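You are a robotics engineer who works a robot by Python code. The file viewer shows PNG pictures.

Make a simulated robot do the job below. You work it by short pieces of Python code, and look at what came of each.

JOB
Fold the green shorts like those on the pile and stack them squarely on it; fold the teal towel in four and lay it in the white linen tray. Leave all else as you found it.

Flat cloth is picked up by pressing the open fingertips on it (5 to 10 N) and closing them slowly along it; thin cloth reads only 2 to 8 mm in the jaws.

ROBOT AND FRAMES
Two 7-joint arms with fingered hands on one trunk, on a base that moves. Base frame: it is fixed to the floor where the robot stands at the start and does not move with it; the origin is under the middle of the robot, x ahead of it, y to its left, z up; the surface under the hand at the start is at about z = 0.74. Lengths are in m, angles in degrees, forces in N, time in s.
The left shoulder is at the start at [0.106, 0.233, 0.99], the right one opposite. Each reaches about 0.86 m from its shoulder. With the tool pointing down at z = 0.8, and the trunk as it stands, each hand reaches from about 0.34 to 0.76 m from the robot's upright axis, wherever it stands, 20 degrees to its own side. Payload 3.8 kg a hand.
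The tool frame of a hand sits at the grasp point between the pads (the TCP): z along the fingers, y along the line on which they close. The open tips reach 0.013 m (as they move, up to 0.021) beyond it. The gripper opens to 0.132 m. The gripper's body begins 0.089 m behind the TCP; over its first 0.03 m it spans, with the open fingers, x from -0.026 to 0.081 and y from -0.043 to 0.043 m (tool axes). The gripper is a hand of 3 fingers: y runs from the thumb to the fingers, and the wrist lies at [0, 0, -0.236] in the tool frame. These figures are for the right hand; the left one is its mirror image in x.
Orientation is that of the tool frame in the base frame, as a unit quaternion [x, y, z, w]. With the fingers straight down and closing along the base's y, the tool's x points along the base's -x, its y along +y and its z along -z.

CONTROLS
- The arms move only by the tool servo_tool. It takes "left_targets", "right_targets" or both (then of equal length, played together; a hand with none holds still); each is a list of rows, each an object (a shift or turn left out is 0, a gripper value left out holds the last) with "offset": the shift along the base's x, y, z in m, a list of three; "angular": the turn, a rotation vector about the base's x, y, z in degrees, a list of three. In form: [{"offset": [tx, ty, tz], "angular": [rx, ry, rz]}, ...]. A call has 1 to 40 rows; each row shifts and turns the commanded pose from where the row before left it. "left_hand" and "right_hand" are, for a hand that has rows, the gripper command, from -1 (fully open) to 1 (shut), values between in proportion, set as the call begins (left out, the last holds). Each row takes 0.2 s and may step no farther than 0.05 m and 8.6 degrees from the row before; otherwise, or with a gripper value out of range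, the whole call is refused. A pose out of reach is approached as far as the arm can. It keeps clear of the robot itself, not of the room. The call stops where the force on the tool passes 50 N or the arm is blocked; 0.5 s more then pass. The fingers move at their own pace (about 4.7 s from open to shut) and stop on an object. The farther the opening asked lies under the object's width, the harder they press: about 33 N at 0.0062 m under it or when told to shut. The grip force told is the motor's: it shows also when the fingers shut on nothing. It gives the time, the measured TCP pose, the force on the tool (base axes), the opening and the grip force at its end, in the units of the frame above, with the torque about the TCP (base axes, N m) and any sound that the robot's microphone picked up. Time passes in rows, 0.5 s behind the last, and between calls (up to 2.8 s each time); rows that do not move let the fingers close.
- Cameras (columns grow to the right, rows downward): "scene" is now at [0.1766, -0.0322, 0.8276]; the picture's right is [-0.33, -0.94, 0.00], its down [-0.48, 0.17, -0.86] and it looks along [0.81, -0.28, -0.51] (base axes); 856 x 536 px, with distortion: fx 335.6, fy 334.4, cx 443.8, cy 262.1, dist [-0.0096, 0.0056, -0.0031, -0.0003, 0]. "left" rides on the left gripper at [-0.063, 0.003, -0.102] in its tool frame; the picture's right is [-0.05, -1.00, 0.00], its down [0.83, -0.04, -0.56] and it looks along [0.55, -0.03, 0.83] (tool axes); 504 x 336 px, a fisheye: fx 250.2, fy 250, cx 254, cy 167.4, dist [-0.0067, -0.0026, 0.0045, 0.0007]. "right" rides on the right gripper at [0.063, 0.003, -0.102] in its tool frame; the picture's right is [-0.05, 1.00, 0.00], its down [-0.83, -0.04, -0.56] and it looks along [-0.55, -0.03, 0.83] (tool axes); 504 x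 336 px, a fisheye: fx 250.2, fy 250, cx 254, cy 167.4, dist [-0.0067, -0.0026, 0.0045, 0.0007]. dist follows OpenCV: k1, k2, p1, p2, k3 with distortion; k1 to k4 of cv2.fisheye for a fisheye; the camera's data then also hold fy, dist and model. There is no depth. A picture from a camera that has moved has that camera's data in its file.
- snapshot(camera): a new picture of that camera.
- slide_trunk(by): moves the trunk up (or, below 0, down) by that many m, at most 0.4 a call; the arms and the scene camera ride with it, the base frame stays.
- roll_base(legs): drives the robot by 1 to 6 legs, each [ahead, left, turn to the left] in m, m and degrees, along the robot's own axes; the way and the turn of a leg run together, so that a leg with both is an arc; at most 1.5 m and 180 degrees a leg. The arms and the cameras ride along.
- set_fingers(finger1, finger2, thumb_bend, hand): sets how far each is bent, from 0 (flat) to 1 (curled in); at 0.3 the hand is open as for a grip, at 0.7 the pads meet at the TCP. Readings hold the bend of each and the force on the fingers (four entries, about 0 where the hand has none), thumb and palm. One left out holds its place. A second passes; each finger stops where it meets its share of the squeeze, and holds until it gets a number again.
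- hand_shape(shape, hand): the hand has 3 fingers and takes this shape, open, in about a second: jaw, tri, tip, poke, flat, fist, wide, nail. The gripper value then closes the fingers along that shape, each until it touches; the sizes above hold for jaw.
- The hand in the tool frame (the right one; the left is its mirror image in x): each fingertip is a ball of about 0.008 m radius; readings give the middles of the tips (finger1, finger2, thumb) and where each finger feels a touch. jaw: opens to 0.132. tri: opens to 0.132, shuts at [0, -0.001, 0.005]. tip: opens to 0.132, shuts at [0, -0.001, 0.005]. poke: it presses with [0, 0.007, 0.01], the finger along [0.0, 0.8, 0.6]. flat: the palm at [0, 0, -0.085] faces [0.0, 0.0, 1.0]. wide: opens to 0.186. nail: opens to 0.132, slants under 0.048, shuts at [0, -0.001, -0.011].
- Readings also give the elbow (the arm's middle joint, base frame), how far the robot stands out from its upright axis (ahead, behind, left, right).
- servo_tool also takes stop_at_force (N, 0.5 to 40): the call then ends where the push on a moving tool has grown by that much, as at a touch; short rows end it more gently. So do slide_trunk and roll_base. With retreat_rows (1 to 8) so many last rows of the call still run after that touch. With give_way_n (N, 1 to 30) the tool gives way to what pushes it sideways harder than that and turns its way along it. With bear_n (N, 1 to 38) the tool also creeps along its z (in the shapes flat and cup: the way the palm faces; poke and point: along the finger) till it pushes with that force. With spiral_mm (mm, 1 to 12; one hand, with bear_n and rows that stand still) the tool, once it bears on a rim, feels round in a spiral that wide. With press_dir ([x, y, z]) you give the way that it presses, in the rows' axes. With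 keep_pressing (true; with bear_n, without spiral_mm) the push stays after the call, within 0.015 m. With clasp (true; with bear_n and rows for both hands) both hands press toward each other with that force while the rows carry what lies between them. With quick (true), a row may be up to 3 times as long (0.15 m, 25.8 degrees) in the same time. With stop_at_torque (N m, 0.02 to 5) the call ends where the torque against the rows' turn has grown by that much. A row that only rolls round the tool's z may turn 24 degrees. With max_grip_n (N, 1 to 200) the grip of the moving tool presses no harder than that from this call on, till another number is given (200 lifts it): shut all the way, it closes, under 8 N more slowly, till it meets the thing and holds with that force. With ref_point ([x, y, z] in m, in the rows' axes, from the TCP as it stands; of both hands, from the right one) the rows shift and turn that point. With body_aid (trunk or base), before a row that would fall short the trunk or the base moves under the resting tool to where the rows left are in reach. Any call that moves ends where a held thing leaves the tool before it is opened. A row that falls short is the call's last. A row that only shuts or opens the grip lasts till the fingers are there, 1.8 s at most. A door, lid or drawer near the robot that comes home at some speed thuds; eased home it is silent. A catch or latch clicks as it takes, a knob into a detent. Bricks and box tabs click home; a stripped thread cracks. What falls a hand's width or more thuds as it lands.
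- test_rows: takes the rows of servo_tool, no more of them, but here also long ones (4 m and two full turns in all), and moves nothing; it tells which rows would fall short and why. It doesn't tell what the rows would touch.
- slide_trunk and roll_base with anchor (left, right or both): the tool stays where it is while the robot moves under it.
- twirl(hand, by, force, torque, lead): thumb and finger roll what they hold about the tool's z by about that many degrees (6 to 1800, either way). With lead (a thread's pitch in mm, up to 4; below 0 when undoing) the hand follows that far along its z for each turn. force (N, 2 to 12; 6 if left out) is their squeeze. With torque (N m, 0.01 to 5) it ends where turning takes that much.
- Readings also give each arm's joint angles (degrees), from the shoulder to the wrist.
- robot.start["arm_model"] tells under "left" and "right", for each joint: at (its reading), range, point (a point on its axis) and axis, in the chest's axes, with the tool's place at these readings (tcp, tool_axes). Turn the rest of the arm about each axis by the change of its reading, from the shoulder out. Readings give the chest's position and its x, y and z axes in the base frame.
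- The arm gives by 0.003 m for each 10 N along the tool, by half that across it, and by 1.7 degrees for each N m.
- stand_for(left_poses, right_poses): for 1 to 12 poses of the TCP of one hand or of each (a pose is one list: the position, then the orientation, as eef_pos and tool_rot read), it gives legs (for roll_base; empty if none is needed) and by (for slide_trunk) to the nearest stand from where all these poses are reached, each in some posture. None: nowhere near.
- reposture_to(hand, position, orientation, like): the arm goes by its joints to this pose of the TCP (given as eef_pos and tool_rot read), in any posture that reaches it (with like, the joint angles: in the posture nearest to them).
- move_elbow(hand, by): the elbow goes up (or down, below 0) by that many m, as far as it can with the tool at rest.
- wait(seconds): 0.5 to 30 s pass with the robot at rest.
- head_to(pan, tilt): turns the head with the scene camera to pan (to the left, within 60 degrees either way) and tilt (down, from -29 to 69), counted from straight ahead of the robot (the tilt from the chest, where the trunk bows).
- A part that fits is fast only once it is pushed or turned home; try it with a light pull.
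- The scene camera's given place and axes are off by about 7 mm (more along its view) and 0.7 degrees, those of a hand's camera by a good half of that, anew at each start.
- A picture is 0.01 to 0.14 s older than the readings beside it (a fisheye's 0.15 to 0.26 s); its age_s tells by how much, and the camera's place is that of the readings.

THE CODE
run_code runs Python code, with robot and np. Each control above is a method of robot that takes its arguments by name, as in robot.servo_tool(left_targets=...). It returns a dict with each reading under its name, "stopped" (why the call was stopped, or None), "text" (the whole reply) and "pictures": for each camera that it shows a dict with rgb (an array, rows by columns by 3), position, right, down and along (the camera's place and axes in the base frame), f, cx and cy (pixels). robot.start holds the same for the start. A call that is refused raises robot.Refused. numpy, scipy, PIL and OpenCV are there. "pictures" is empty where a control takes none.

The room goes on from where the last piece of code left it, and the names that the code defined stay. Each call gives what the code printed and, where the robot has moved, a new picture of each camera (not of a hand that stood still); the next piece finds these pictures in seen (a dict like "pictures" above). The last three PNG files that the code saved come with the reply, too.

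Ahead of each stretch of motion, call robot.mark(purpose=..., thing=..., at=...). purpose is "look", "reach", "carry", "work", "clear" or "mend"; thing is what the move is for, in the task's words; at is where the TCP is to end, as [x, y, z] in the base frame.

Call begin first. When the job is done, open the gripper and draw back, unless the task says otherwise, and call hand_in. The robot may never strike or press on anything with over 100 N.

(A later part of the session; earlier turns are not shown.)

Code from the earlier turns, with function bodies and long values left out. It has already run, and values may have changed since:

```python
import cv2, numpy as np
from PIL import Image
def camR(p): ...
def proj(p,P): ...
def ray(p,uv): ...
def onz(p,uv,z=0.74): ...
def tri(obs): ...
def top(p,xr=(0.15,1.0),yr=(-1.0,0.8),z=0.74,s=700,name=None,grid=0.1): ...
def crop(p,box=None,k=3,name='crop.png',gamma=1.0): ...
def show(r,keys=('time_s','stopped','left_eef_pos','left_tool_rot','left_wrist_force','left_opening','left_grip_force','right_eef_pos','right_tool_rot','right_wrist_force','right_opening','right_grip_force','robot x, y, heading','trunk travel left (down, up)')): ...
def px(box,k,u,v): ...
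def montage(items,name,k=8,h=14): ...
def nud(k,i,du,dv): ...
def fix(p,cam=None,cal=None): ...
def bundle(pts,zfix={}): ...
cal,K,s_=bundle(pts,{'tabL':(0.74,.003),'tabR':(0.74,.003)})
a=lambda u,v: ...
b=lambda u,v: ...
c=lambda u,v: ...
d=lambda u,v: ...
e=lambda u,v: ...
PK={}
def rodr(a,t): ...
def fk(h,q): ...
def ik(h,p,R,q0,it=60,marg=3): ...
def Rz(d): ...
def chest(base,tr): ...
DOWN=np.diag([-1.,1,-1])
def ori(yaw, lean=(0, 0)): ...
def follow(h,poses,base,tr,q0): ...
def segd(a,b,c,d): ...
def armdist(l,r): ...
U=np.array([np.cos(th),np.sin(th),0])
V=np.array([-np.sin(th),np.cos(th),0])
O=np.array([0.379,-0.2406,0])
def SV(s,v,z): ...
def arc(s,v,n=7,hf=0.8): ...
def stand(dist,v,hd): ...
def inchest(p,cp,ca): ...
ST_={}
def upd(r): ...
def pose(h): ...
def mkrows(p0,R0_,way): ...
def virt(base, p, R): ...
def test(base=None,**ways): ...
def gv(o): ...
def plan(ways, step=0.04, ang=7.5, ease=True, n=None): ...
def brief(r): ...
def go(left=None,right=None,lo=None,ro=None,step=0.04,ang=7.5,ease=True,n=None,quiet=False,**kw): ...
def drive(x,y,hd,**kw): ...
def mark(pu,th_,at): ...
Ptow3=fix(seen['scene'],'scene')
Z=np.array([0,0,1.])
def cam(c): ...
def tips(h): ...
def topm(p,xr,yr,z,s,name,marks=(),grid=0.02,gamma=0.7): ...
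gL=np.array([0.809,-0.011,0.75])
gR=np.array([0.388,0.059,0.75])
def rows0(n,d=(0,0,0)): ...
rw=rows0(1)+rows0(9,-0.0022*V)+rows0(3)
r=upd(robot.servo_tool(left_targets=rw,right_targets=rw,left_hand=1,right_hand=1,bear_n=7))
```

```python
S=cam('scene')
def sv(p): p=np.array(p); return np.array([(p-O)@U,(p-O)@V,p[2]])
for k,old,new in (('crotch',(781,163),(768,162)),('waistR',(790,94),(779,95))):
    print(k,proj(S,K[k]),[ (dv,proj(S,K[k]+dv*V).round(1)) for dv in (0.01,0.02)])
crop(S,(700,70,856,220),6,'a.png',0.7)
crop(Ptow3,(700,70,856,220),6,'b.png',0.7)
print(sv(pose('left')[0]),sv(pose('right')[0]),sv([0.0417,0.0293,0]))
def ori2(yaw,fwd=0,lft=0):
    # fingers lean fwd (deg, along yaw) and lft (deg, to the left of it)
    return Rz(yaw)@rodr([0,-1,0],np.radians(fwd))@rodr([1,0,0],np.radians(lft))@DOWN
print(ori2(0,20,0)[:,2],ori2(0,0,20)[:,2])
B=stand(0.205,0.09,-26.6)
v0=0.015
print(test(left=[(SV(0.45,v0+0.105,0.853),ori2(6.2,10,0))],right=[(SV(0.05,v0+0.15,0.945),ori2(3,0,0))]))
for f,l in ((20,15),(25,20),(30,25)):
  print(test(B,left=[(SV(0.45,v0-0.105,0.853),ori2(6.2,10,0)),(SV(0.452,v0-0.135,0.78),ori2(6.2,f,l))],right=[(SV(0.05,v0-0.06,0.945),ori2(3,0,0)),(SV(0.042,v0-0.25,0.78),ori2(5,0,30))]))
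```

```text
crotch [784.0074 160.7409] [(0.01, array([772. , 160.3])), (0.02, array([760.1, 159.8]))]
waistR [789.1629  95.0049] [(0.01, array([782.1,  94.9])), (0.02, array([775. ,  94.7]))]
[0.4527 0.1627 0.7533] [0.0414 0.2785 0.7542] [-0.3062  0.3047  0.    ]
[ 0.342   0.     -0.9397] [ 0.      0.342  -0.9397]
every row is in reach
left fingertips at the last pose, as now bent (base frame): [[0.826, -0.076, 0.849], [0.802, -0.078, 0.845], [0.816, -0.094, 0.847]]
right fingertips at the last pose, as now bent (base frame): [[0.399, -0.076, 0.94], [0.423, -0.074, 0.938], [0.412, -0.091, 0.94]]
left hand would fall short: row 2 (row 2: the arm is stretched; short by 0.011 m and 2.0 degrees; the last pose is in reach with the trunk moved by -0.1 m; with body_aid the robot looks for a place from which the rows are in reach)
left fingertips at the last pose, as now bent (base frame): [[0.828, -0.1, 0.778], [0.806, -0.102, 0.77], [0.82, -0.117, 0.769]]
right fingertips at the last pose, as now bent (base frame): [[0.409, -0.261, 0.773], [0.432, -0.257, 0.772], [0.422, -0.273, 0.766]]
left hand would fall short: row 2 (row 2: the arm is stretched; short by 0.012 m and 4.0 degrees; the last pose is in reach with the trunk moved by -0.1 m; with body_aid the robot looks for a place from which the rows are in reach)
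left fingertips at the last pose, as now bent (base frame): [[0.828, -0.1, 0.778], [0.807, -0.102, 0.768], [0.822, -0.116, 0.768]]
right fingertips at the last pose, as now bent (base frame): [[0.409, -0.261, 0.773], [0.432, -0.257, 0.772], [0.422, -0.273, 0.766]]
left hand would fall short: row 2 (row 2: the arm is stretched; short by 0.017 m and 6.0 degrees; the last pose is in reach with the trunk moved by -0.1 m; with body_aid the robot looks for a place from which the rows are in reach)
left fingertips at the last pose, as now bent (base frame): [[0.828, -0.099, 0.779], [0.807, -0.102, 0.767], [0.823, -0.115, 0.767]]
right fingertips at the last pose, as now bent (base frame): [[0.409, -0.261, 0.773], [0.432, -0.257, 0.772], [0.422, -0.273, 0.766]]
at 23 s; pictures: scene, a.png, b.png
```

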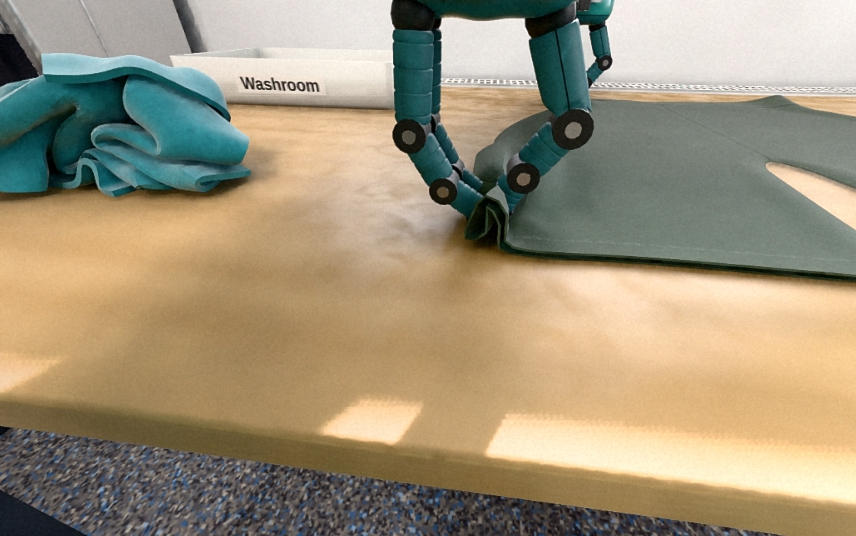

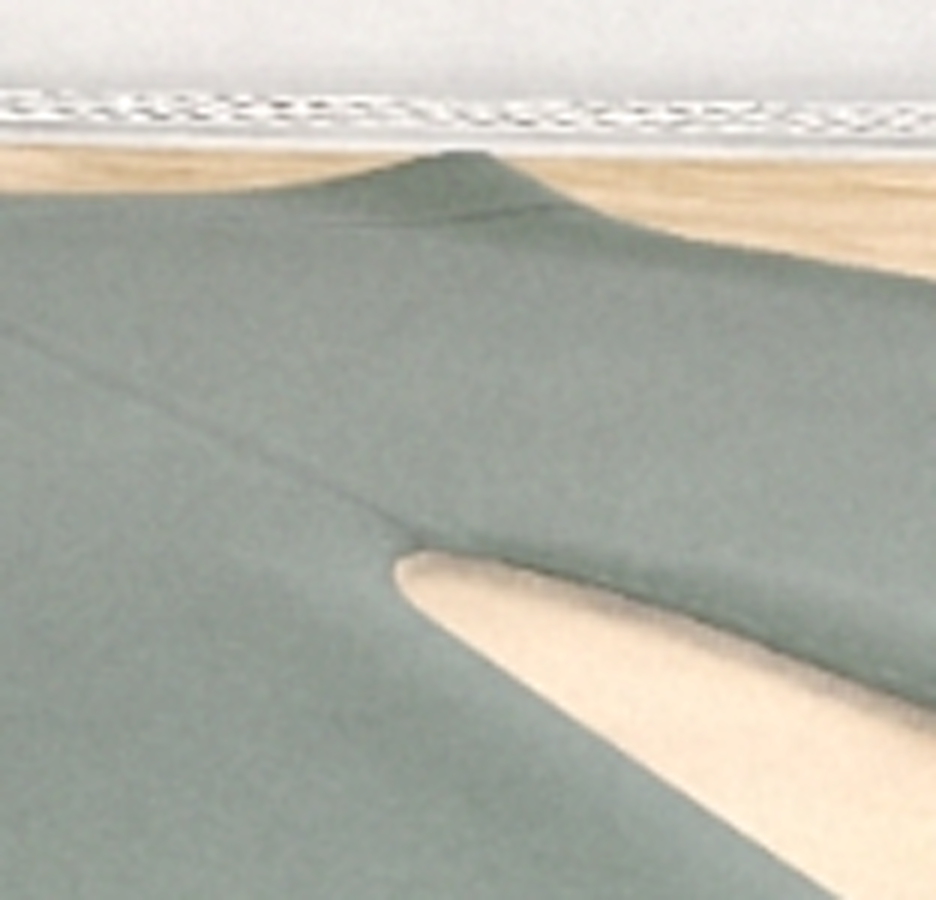

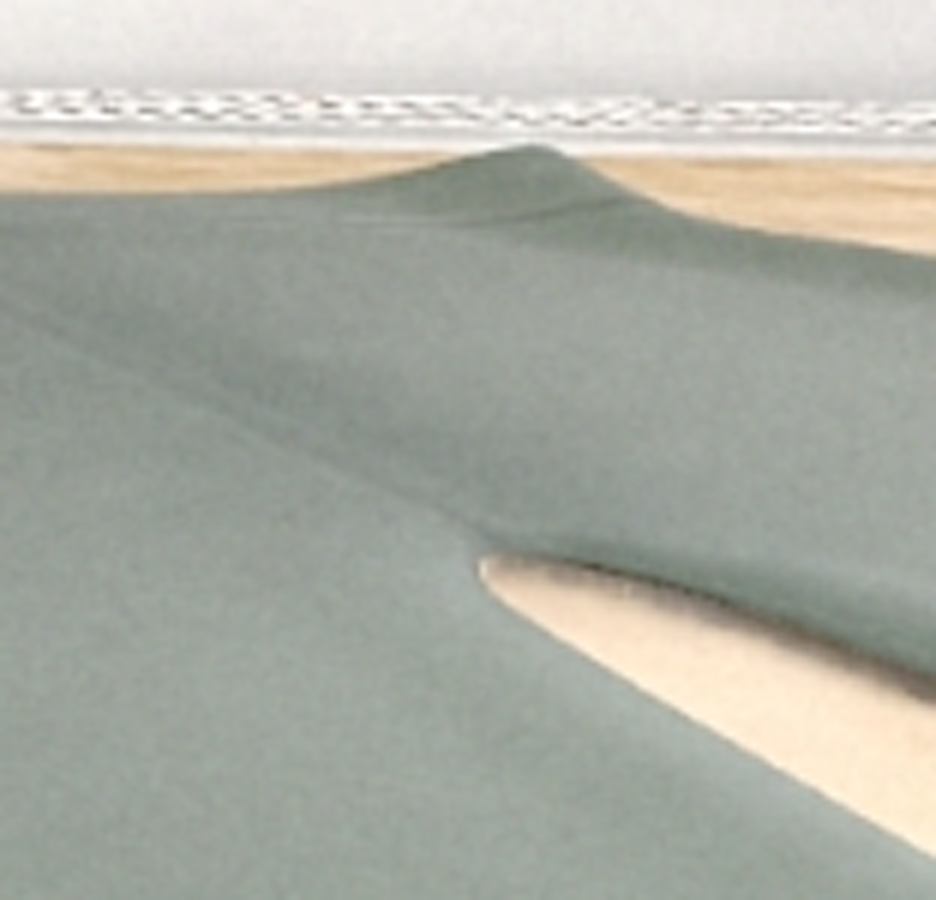

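```python
v0=0.0125
mark("work","green shorts",SV(0.45,v0-0.115,0.84))
r=go(left=[(SV(0.452,v0+0.143,0.79),ori2(6.2,3,0)),(SV(0.449,v0+0.112,0.84),ori2(6.2,10,0))],
     right=[(SV(0.044,v0+0.245,0.82),ori2(4,0,0)),(SV(0.05,v0+0.155,0.935),ori2(3,0,0))],step=0.03)
```

```text
t 25.4 stopped None base [0.0417, 0.0293, -26.6]
  left [0.8118, -0.0687, 0.8362] [-0.055, 0.995, 0.006, 0.084] F [-0.6, -0.2, -0.3] open 0.0099 grip 32.6 ff [0.0, 0.0, 0.0, 0.0, 0.1, 0.0] q [120.2, 45.6, -73.1, 38.9, -97.2, 89.4, -37.3]
  right [0.4107, -0.0703, 0.9322] [-0.025, 1.0, -0.001, 0.0] F [0.2, -0.1, -0.6] open 0.0058 grip 33.0 ff [0.0, 0.0, 0.0, 0.1, 0.1, 0.0] q [141.1, 33.8, -73.1, 101.1, -68.0, 92.9, 160.3]
   ["left joints allow a turn about the tool's z of: [130.0, -210.0]", "right joints allow a turn about the tool's z of: [30.0, -330.0]"]
at 25 s; pictures: scene, right, left
```

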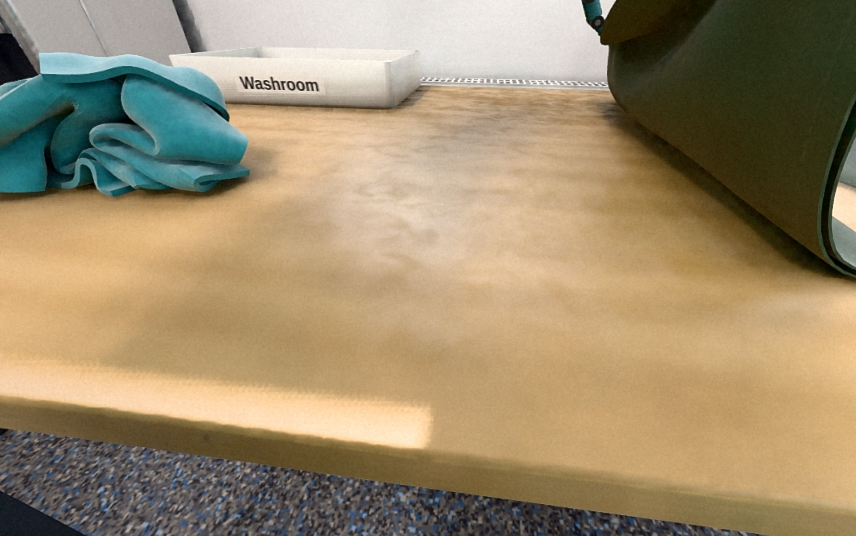

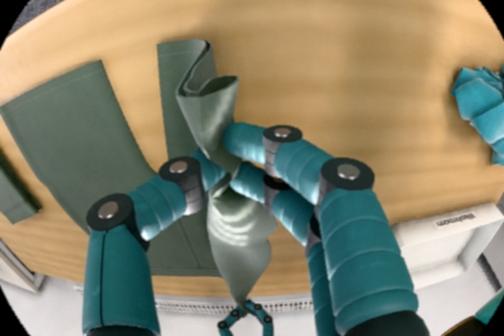

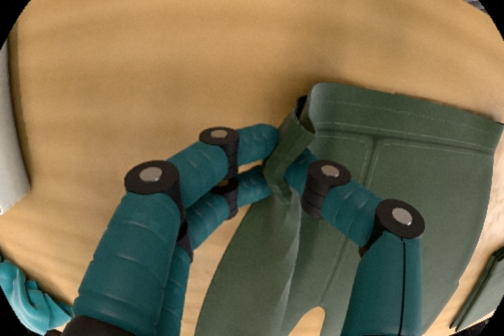

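```python
B=stand(0.203,0.082,-26.6)
r=drive(*B)
print(sv(pose('left')[0]),sv(pose('right')[0]))
```

```text
t 30.5 stopped None base [0.0702, -0.1885, -26.3]
  left [0.8429, -0.2873, 0.837] [-0.056, 0.995, 0.006, 0.084] F [-0.6, 0.2, -0.7] open 0.0099 grip 33.0 ff [0.0, 0.0, 0.0, 0.1, 0.0, 0.1] q [120.3, 45.6, -73.1, 38.9, -97.1, 89.5, -37.3]
  right [0.4416, -0.2894, 0.9317] [-0.025, 1.0, -0.002, 0.0] F [0.2, -0.1, -0.2] open 0.0058 grip 33.0 ff [0.1, 0.0, 0.1, 0.0, 0.1, 0.0] q [141.1, 33.8, -73.1, 101.1, -68.0, 92.9, 160.4]
[ 0.4561 -0.0965  0.837 ] [ 0.057  -0.0553  0.9317]
at 31 s; pictures: scene, right, left
```

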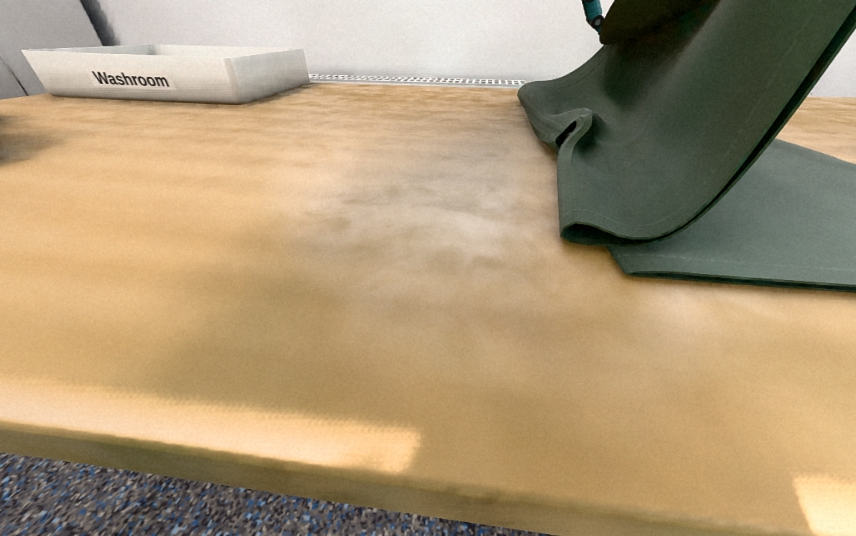

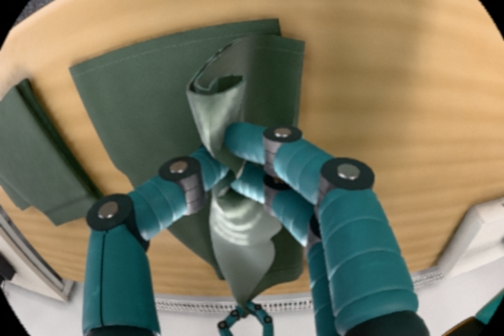

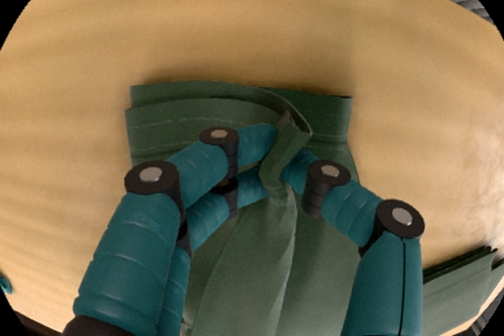

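```python
def topsv(p,sr,vr,z,s,name,marks=(),grid=0.05,gamma=0.7,O_=None,U_=None):
    O_=O if O_ is None else O_; U_=U if U_ is None else U_; V_=np.cross(Z,U_)
    W=int((vr[1]-vr[0])*s); H=int((sr[1]-sr[0])*s)
    Y=vr[1]-(np.arange(W)+.5)/s; X=sr[1]-(np.arange(H)+.5)/s
    P=O_*np.array([1,1,0])+X[:,None,None]*U_+Y[None,:,None]*V_+z*Z
    uv=proj(p,P).astype(np.float32)
    im=cv2.remap(np.ascontiguousarray(p['rgb']),uv[...,0],uv[...,1],cv2.INTER_CUBIC); im=(255*(im/255.)**gamma).astype(np.uint8)
    ov=im.copy()
    for x in np.arange(np.ceil(sr[0]/grid)*grid,sr[1],grid): cv2.line(ov,(0,int((sr[1]-x)*s)),(W,int((sr[1]-x)*s)),(255,0,0),1)
    for y in np.arange(np.ceil(vr[0]/grid)*grid,vr[1],grid): cv2.line(ov,(int((vr[1]-y)*s),0),(int((vr[1]-y)*s),H),(255,0,0),1)
    im=cv2.addWeighted(im,0.7,ov,0.3,0)
    for x in np.arange(np.ceil(sr[0]/grid)*grid,sr[1],grid): cv2.putText(im,'%.2f'%x,(2,int((sr[1]-x)*s)-2),0,0.4,(255,0,255),1)
    for y in np.arange(np.ceil(vr[0]/grid)*grid,vr[1],grid): cv2.putText(im,'%.2f'%y,(int((vr[1]-y)*s)+2,12),0,0.4,(255,0,255),1)
    for m in marks: cv2.circle(im,(int((vr[1]-(m-O_)@V_)*s),int((sr[1]-(m-O_)@U_)*s)),max(2,int(0.008*s)),(255,255,0),1)
    if name: Image.fromarray(im).save(name)
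    return im
topsv(cam('right'),(-0.05,0.55),(-0.4,0.12),0.747,1400,'a.png')
topsv(cam('left'),(0.2,0.55),(-0.35,0.12),0.747,1800,'b.png')
```

```text
at 31 s; pictures: a.png, b.png
```

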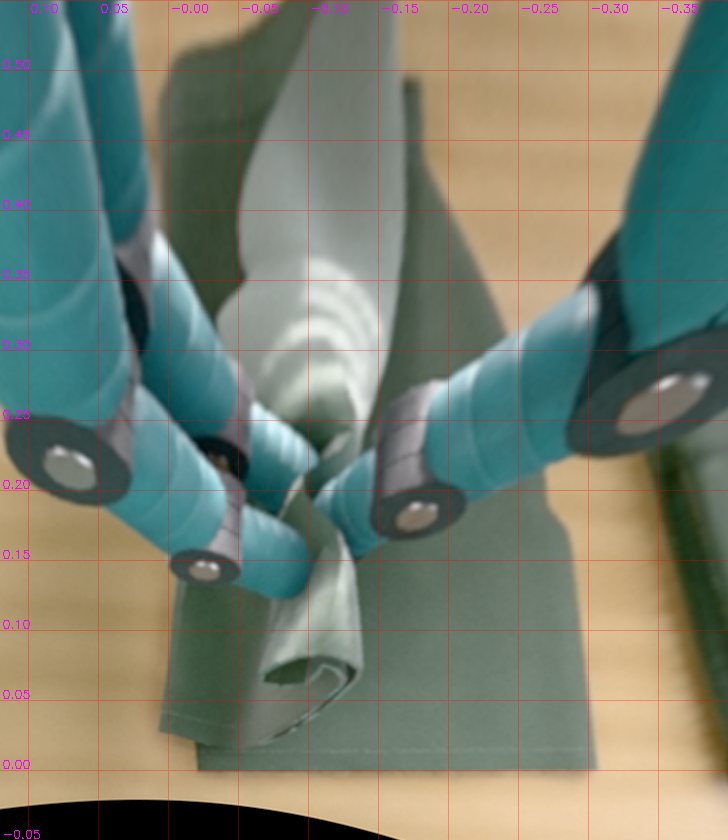

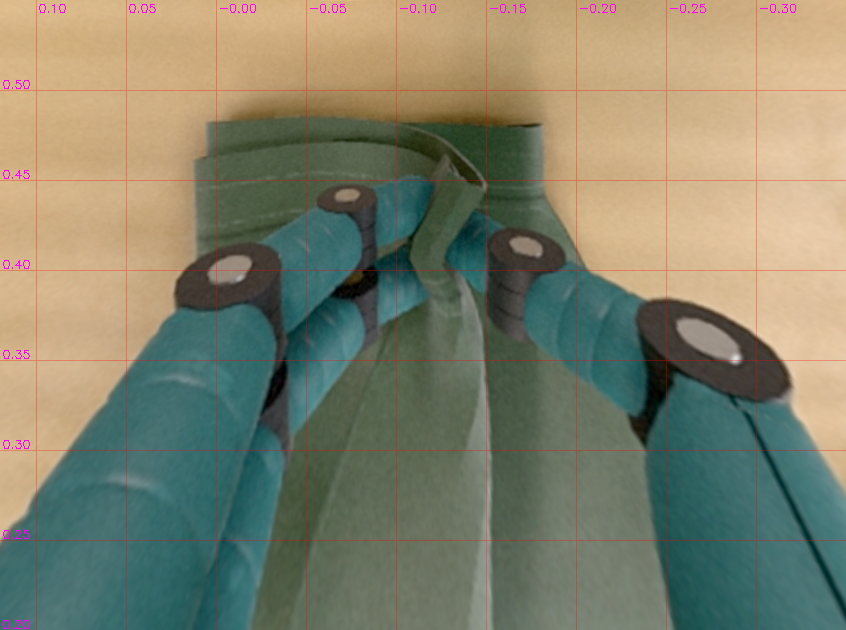

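```python
wl=[(SV(0.453,-0.108,0.822),ori2(6.2,15,3)),(SV(0.452,-0.119,0.80),ori2(6.2,18,8)),(SV(0.452,-0.124,0.778),ori2(6.2,20,12))]
wr=[(SV(0.045,-0.14,0.925),ori2(4,0,10)),(SV(0.038,-0.215,0.85),ori2(6,0,22)),(SV(0.039,-0.245,0.778),ori2(6.2,0,30))]
print(test(left=wl,right=wr))
mark("work","green shorts",wr[-1][0])
r=go(left=wl,right=wr,step=0.028)
```

```text
every row is in reach
left fingertips at the last pose, as now bent (base frame): [[0.854, -0.318, 0.779], [0.832, -0.321, 0.771], [0.846, -0.335, 0.772]]
right fingertips at the last pose, as now bent (base frame): [[0.433, -0.483, 0.775], [0.456, -0.479, 0.774], [0.446, -0.494, 0.768]]
t 34.2 stopped None base [0.0718, -0.1905, -26.5]
  left [0.8417, -0.3175, 0.7779] [-0.069, 0.977, 0.112, 0.167] F [-2.4, -1.2, -0.2] open 0.0096 grip 33.0 ff [0.0, 0.0, 0.0, 0.0, 0.1, 0.0] q [118.8, 32.8, -81.7, 31.6, -107.5, 86.1, -29.4]
  right [0.4455, -0.4819, 0.7778] [-0.052, 0.965, 0.258, -0.013] F [2.1, 0.8, 0.5] open 0.0055 grip 32.7 ff [0.0, 0.0, 0.0, 0.0, 0.0, 0.0] q [101.4, 66.3, -66.7, 103.1, -65.9, 75.0, 113.2]
   ["left joints allow a turn about the tool's z of: [140.0, -200.0]", "right joints allow a turn about the tool's z of: [60.0, -290.0]"]
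at 34 s; pictures: scene, right, left
```

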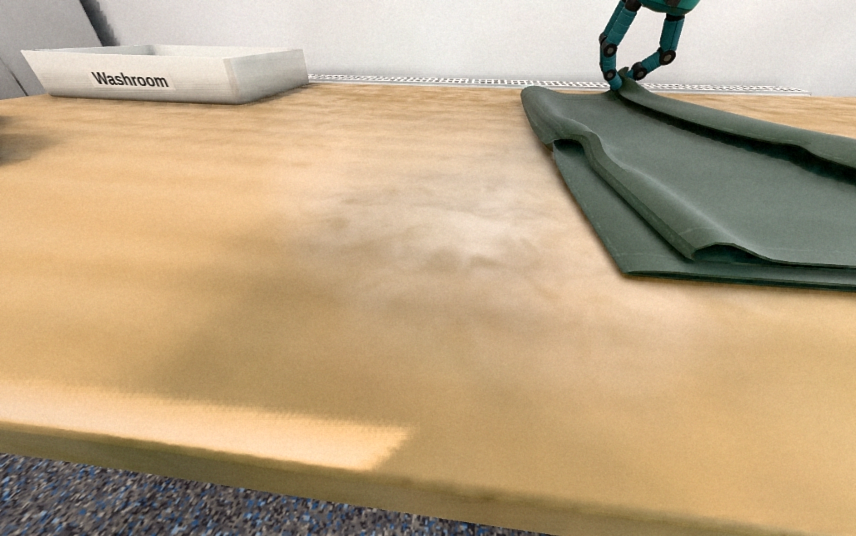

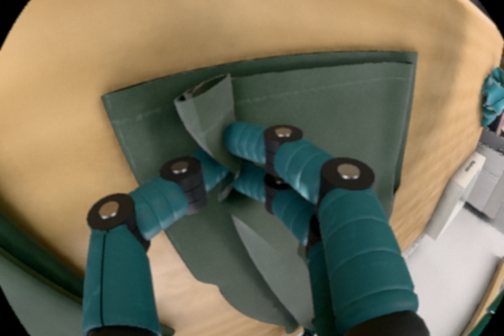

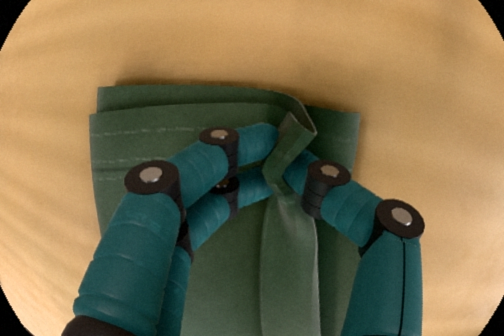

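```python
topsv(cam('right'),(-0.05,0.5),(-0.4,0.08),0.752,1500,'a.png')
topsv(cam('left'),(0.3,0.55),(-0.25,0.08),0.752,2500,'b.png')
crop(cam('scene'),(500,50,856,310),3,'c.png',0.6)
```

```text
at 34 s; pictures: a.png, b.png, c.png
```

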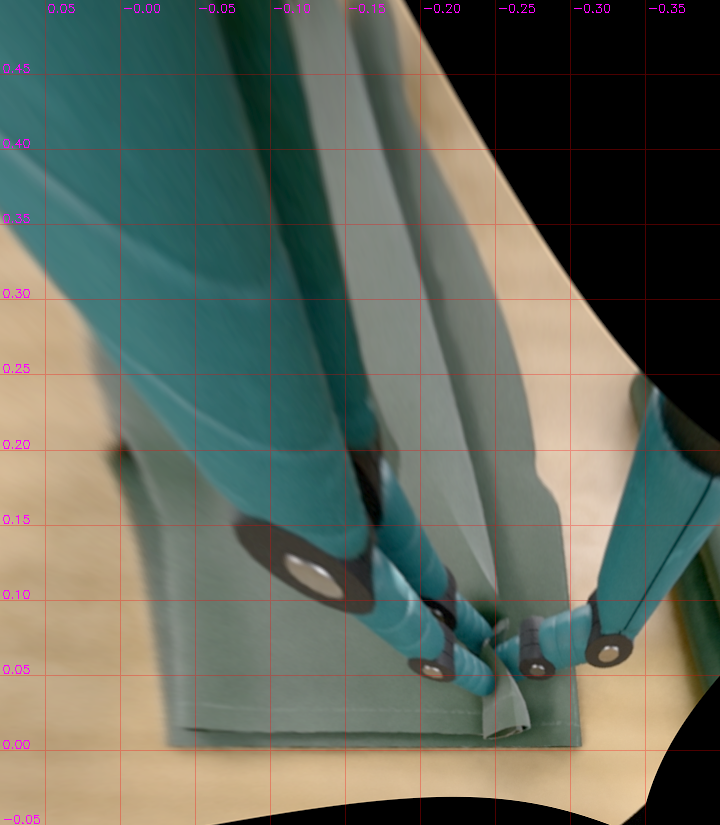

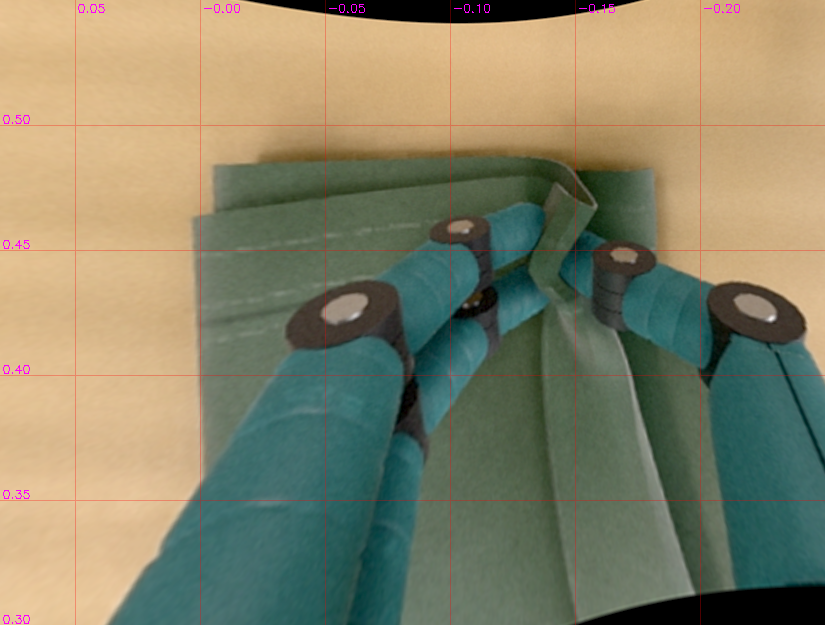

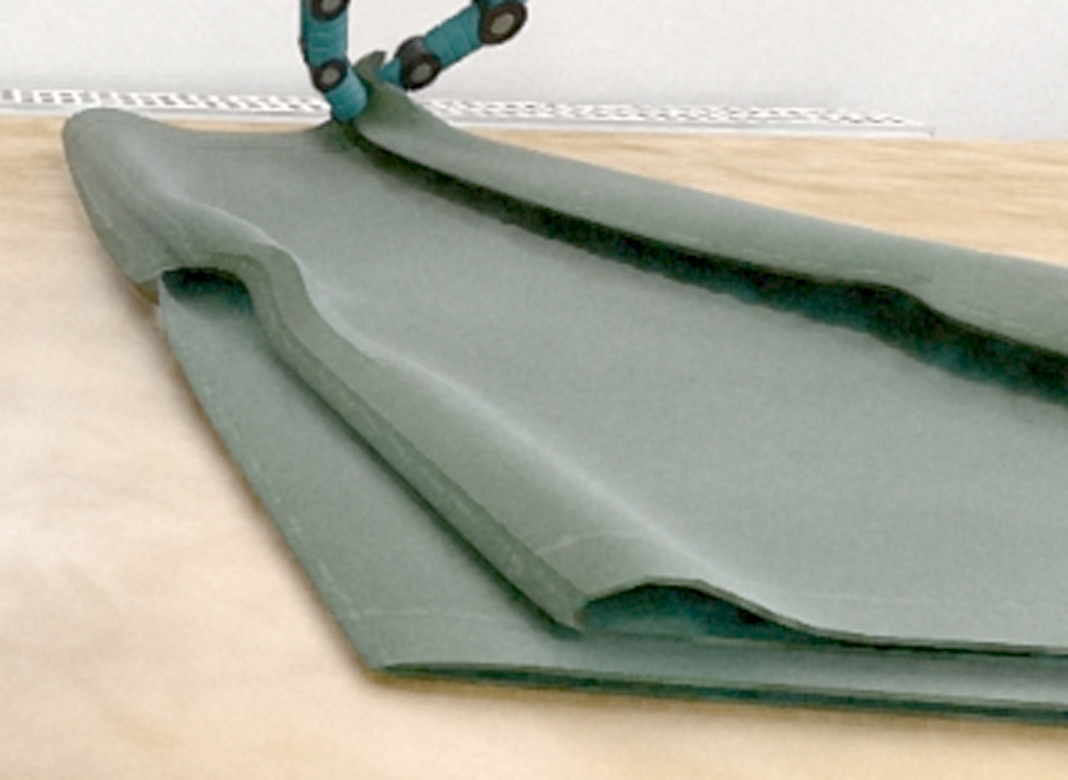

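```python
mark("clear","green shorts",SV(0.033,-0.25,0.79))
r=go(left=[(SV(0.451,-0.126,0.780),ori2(6.2,20,12)),(SV(0.451,-0.131,0.788),ori2(6.2,20,12))],
     right=[(SV(0.031,-0.243,0.780),ori2(6.2,0,30)),(SV(0.031,-0.25,0.792),ori2(6.2,0,27))],n=10,lo=0.05,ro=0.05)
```

```text
t 36.7 stopped None base [0.0718, -0.1904, -26.5]
  left [0.8416, -0.3213, 0.7875] [-0.074, 0.977, 0.113, 0.167] F [-0.2, 0.0, -0.4] open 0.0508 grip 0.1 ff [0.0, 0.0, 0.0, 0.0, 0.0, 0.0] q [119.9, 31.4, -81.6, 28.7, -107.3, 86.8, -30.3]
  right [0.4357, -0.4854, 0.7926] [-0.051, 0.97, 0.236, -0.013] F [0.0, -0.2, 0.0] open 0.0502 grip 0.1 ff [0.1, 0.0, 0.1, 0.0, 0.0, 0.0] q [103.2, 68.1, -66.4, 106.1, -66.5, 76.6, 116.1]
   ["left joints allow a turn about the tool's z of: [140.0, -200.0]", "right joints allow a turn about the tool's z of: [60.0, -290.0]"]
at 37 s; pictures: scene, right, left
```

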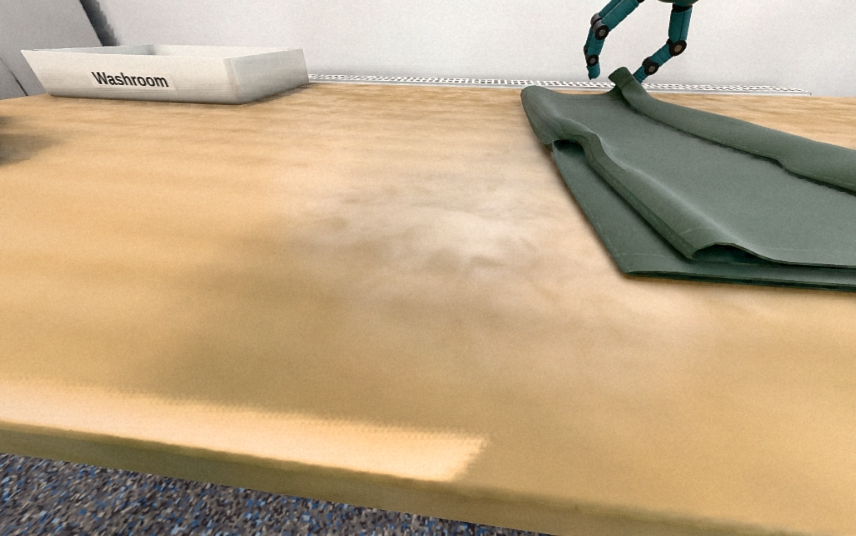

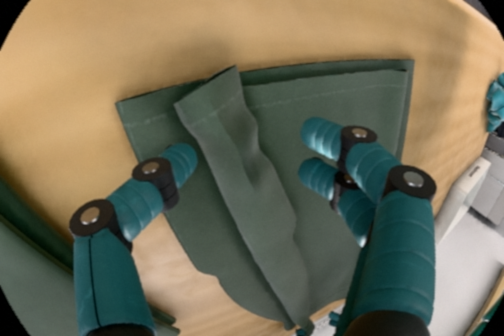

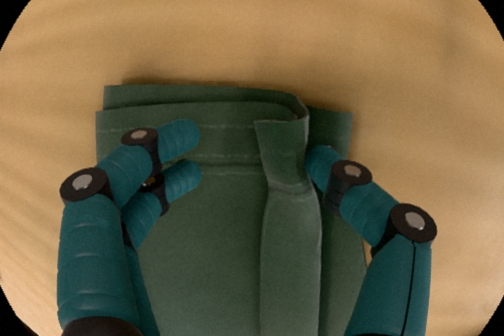

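```python
S=cam('scene'); Rr=cam('right'); Ll=cam('left')
crop(S,(570,50,856,230),4,'a.png',0.6)
crop(Rr,(100,40,360,336),3,'b.png',0.6)
crop(Ll,(200,70,400,336),3,'c.png',0.6)
print([sv(t) for t in tips('left')],[sv(t) for t in tips('right')])
```

```text
[array([ 0.4618, -0.0969,  0.7929]), array([ 0.4391, -0.0965,  0.7854]), array([ 0.4549, -0.1626,  0.7772])] [array([ 0.0182, -0.2179,  0.8033]), array([ 0.0426, -0.2184,  0.8029]), array([ 0.0298, -0.2774,  0.7731])]
at 37 s; pictures: a.png, b.png, c.png
```

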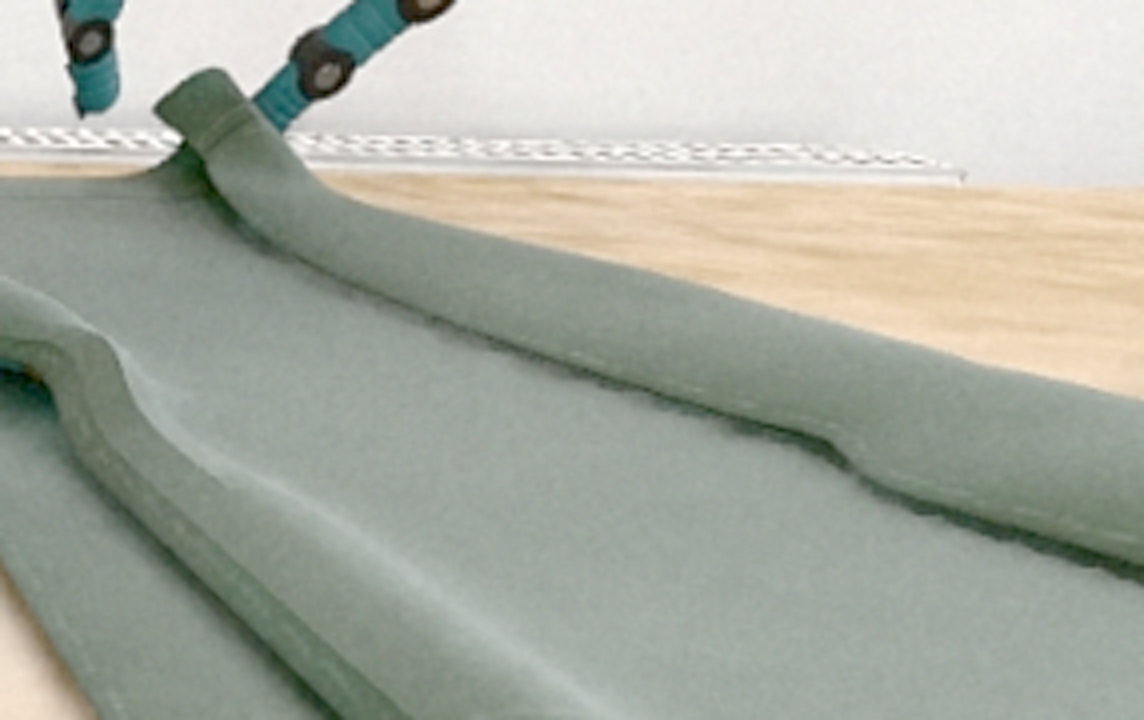

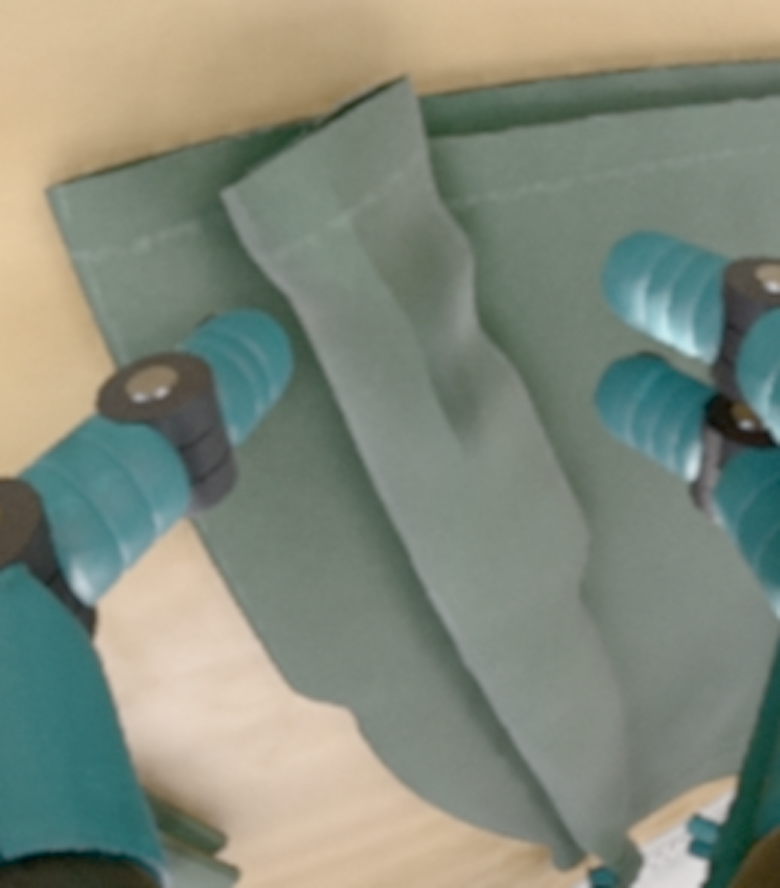

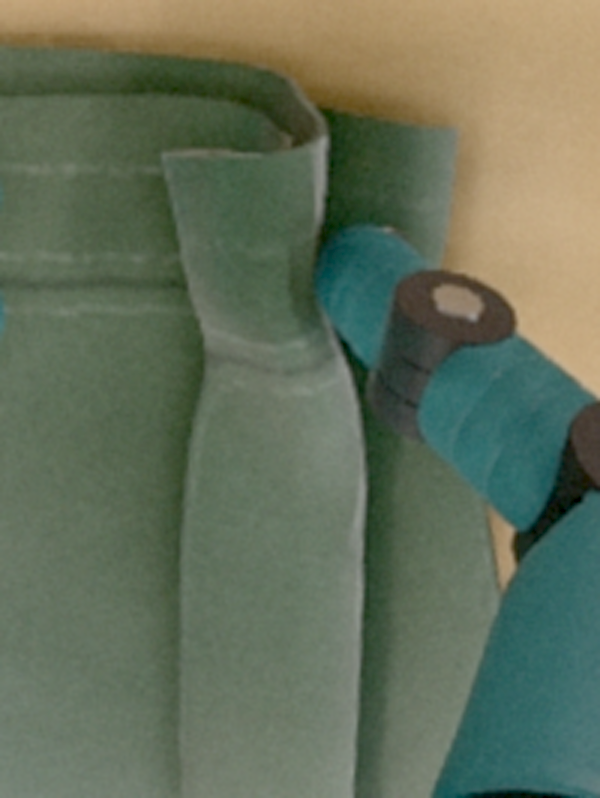

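```python
sa=lambda u,v: px((570,50),4,u,v); rb=lambda u,v: px((100,40),3,u,v); lc=lambda u,v: px((200,70),3,u,v)
for n,o in (('waist corner',[(S,sa(153,107)),(Ll,lc(163,153))]),('band',[(S,sa(203,155)),(Ll,lc(205,355))]),('notch',[(S,sa(830,440)),(Rr,rb(581,597))])):
    X,er=tri(o); print(n,sv(X),er)
for z in (0.755,0.765,0.775):
    print(z,[sv(onz(Rr,rb(*q),z)[0])[:2] for q in ((408,77),(470,260),(525,385),(588,540),(222,192),(290,300),(410,560))])
topsv(Rr,(-0.03,0.4),(-0.35,-0.05),0.765,2000,'a.png',tips('right'))
topsv(Ll,(0.2,0.52),(-0.28,0.03),0.765,2200,'b.png',tips('left'))
```

```text
waist corner [ 0.4697 -0.1312  0.78  ] [0.000820226774461436, 0.0008202267744615436]
band [ 0.4336 -0.142   0.7689] [0.0010496724031667957, 0.0010496724031669688]
notch [ 0.1683 -0.193   0.7562] [0.0019569217344117765, 0.0019569217344118004]
0.755 [array([-0.0038, -0.2376]), array([ 0.0383, -0.2266]), array([ 0.0762, -0.213 ]), array([ 0.145 , -0.1895]), array([ 0.0108, -0.2761]), array([ 0.0362, -0.267 ]), array([ 0.121 , -0.2494])]
0.765 [array([-0.0058, -0.2417]), array([ 0.0331, -0.2315]), array([ 0.0682, -0.219 ]), array([ 0.1318, -0.1972]), array([ 0.0077, -0.2773]), array([ 0.0311, -0.2689]), array([ 0.1096, -0.2527])]
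0.775 [array([-0.0078, -0.2458]), array([ 0.0279, -0.2365]), array([ 0.0601, -0.225 ]), array([ 0.1187, -0.205 ]), array([ 0.0045, -0.2786]), array([ 0.0261, -0.2708]), array([ 0.0982, -0.2559])]
at 37 s; pictures: a.png, b.png
```

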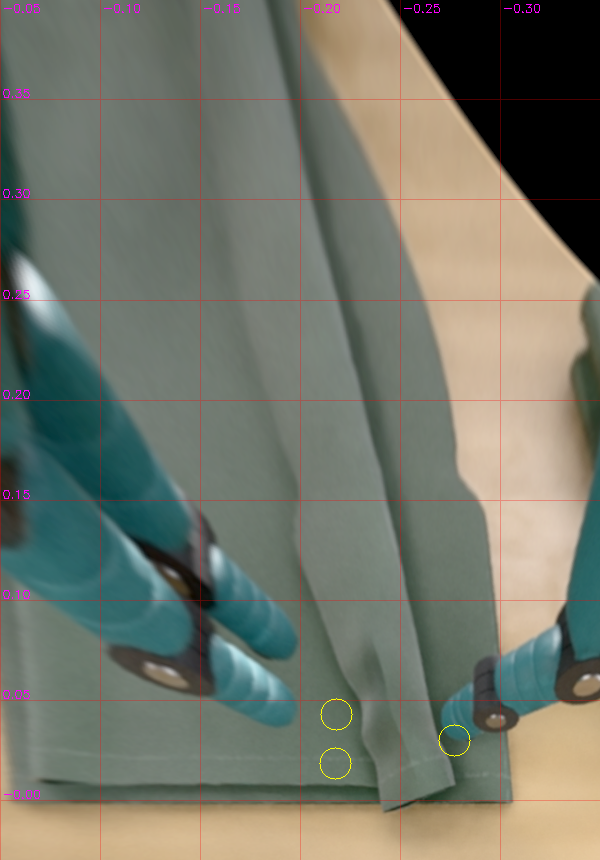

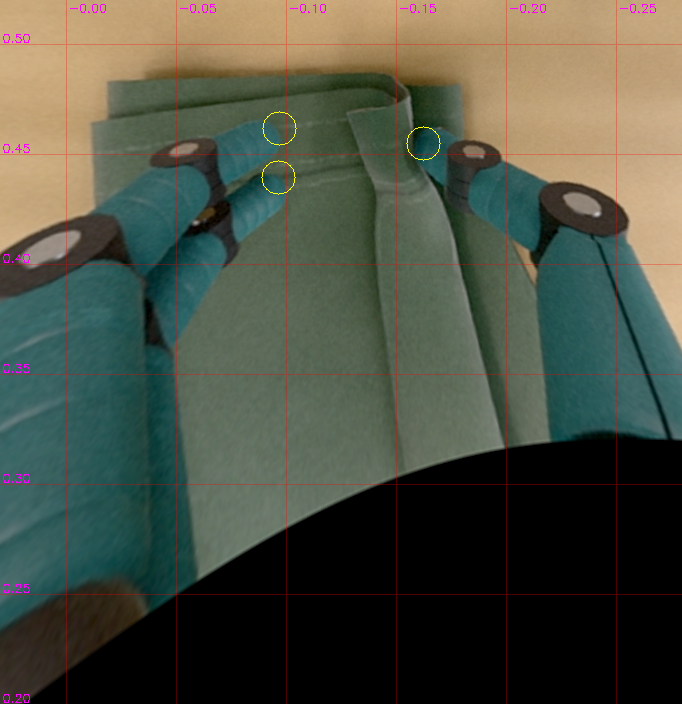

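```python
def attip(P,R,w): return np.array(P)-R@np.array([0.012,w/2+0.008,0.005])
w=0.10
path=[((0.443,-0.100,0.775),(6.2,20,-8)),((0.445,-0.122,0.766),(6.2,20,-14)),((0.438,-0.152,0.768),(6.2,20,-15)),((0.405,-0.174,0.772),(10,18,-15)),((0.33,-0.198,0.770),(14,10,-15)),((0.25,-0.220,0.769),(16,4,-15)),((0.17,-0.240,0.769),(16,0,-15))]
wl=[(attip(SV(*p),ori2(*o),w),ori2(*o)) for p,o in path]
wr=[(SV(0.02,-0.275,0.83),ori2(6.2,0,15)),(SV(-0.02,-0.33,0.87),ori2(6.2,0,0))]
print(test(left=wl))
mark("mend","green shorts",wl[-1][0])
r=go(left=[(attip(SV(0.441,-0.092,0.785),ori2(6.2,20,0),0.075),ori2(6.2,20,0)),wl[0]],right=wr,lo=w,ro=0.08,n=9)
r=go(left=wl[1:],step=0.018)
```

```text
every row is in reach
left fingertips at the last pose, as now bent (base frame): [[0.604, -0.477, 0.776], [0.581, -0.483, 0.776], [0.61, -0.542, 0.794]]
t 39.1 stopped None base [0.0718, -0.1904, -26.5]
  left [0.8433, -0.3473, 0.7917] [-0.042, 0.982, -0.059, 0.177] F [-0.1, -0.2, -0.2] open 0.098 grip 0.1 ff [0.0, 0.0, 0.1, 0.0, 0.0, 0.0] q [114.8, 47.2, -74.4, 54.7, -104.3, 73.9, -23.5]
  right [0.3952, -0.5707, 0.8701] [-0.055, 0.998, -0.001, -0.001] F [0.1, 0.2, 0.0] open 0.0783 grip 0.0 ff [0.1, 0.0, 0.0, 0.0, 0.0, 0.1] q [118.6, 77.2, -68.6, 117.4, -76.2, 94.3, 125.7]
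   ["left joints allow a turn about the tool's z of: [150.0, -200.0]", "right joints allow a turn about the tool's z of: [50.0, -300.0]"]
t 43.3 stopped None base [0.0718, -0.1904, -26.5]
  left [0.6006, -0.5099, 0.789] [-0.137, 0.982, -0.131, 0.021] F [0.0, -0.1, -0.2] open 0.098 grip 0.0 ff [0.0, 0.1, 0.0, 0.0, 0.0, 0.1] q [115.6, 33.9, -69.5, 74.3, -98.9, 79.1, 18.1]
  right [0.3953, -0.5705, 0.8698] [-0.055, 0.998, -0.001, -0.001] F [0.3, 0.1, -0.2] open 0.0783 grip 0.1 ff [0.1, 0.0, 0.1, 0.0, 0.0, 0.0] q [118.5, 77.2, -68.6, 117.3, -76.2, 94.2, 125.7]
   ["left joints allow a turn about the tool's z of: [190.0, -180.0]"]
at 43 s; pictures: scene, right, left
```

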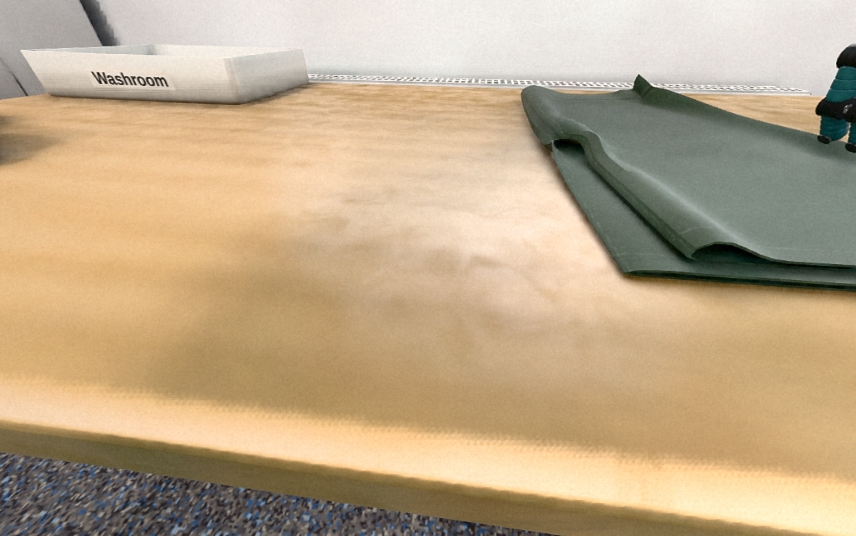

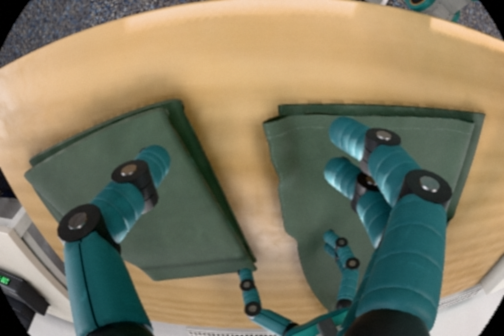

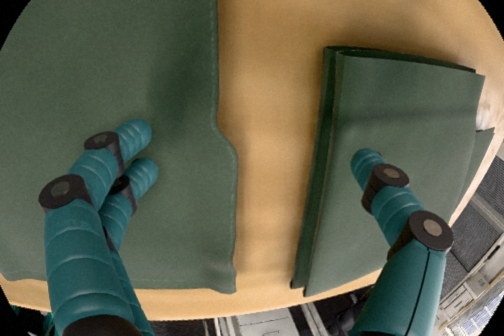

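```python
Rpile=cam('right'); Lpile=cam('left')
mark("reach","green shorts",SV(0.215,-0.045,0.76))
r=upd(robot.slide_trunk(by=0.15))
r=drive(*stand(0.245,-0.145,6.2))
r=upd(robot.head_to(pan=-15,tilt=40))
print(r['trunk travel left (down, up)'],r['chest position'])
```

```text
t 48.5 stopped None base [0.0473, -0.4204, 5.7]
  left [0.6686, -0.4074, 0.9387] [-0.403, 0.906, -0.12, 0.053] F [-0.3, -0.3, 0.1] open 0.098 grip 0.1 ff [0.1, 0.0, 0.0, 0.0, 0.0, 0.0] q [100.3, 21.3, -72.0, 52.4, -93.0, 74.7, 4.0]
  right [0.5266, -0.5679, 1.0198] [-0.329, 0.944, -0.001, 0.001] F [-0.2, -0.1, -0.2] open 0.0783 grip 0.0 ff [0.1, 0.0, 0.0, 0.1, 0.0, 0.0] q [90.8, 63.9, -58.5, 105.0, -83.6, 99.7, 119.1]
[-0.46, 0.022] [0.0507, -0.42, 1.165]
at 50 s; pictures: scene, right, left
```

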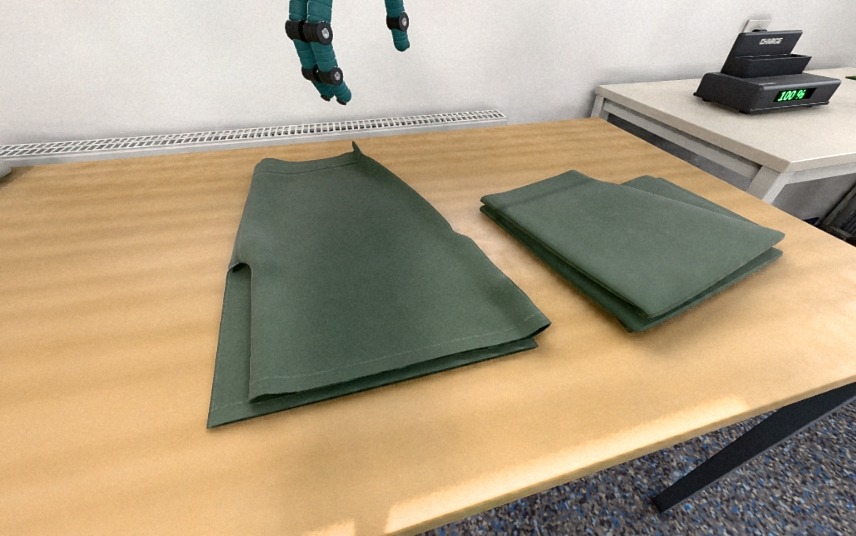

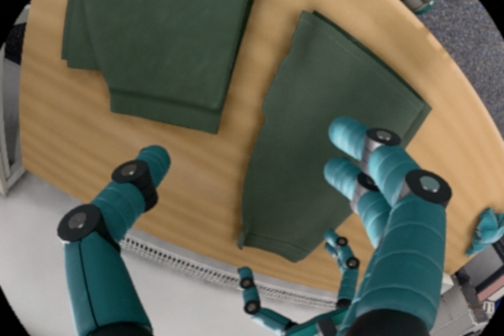

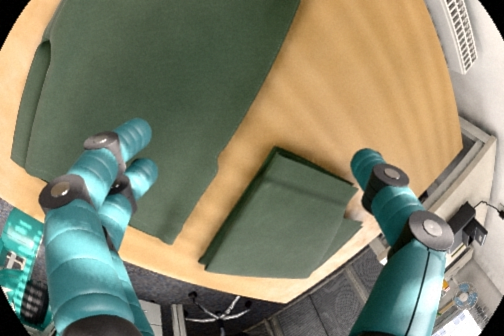

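```python
S=cam('scene'); Rr=cam('right'); Ll=cam('left')
topsv(S,(-0.05,0.55),(-0.75,0.08),0.752,1400,'a.png')
topsv(Rr,(-0.05,0.55),(-0.75,0.08),0.752,1400,'b.png')
crop(S,(200,130,580,440),3,'c.png',0.6)
for k in PK: print(k,proj(S,PK[k]).round(1),proj(Rr,PK[k]).round(1),proj(Ll,PK[k]).round(1))
```

```text
top_farL [481.  198.5] [214.  133.3] [277.  157.3]
bot_farL [480.8 207.8] [213.7 129.3] [275.3 150.2]
top_nearL [651.2 315.5] [248.7 -37.4] [207.3 270.9]
bot_nearL [633.4 330.5] [259.3 -31.6] [199.5 263. ]
top_nearR [785.6 234.5] [ 77.7 -46.9] [308.2 277.6]
bot_nearR [782.7 252.2] [ 91.5 -52.9] [299.2 275.3]
top_hemR [652.4 175.9] [60.1 66.1] [365.6 221.4]
top_waistR [571.8 169.6] [110.6 112.9] [357.3 189.4]
at 50 s; pictures: a.png, b.png, c.png
```

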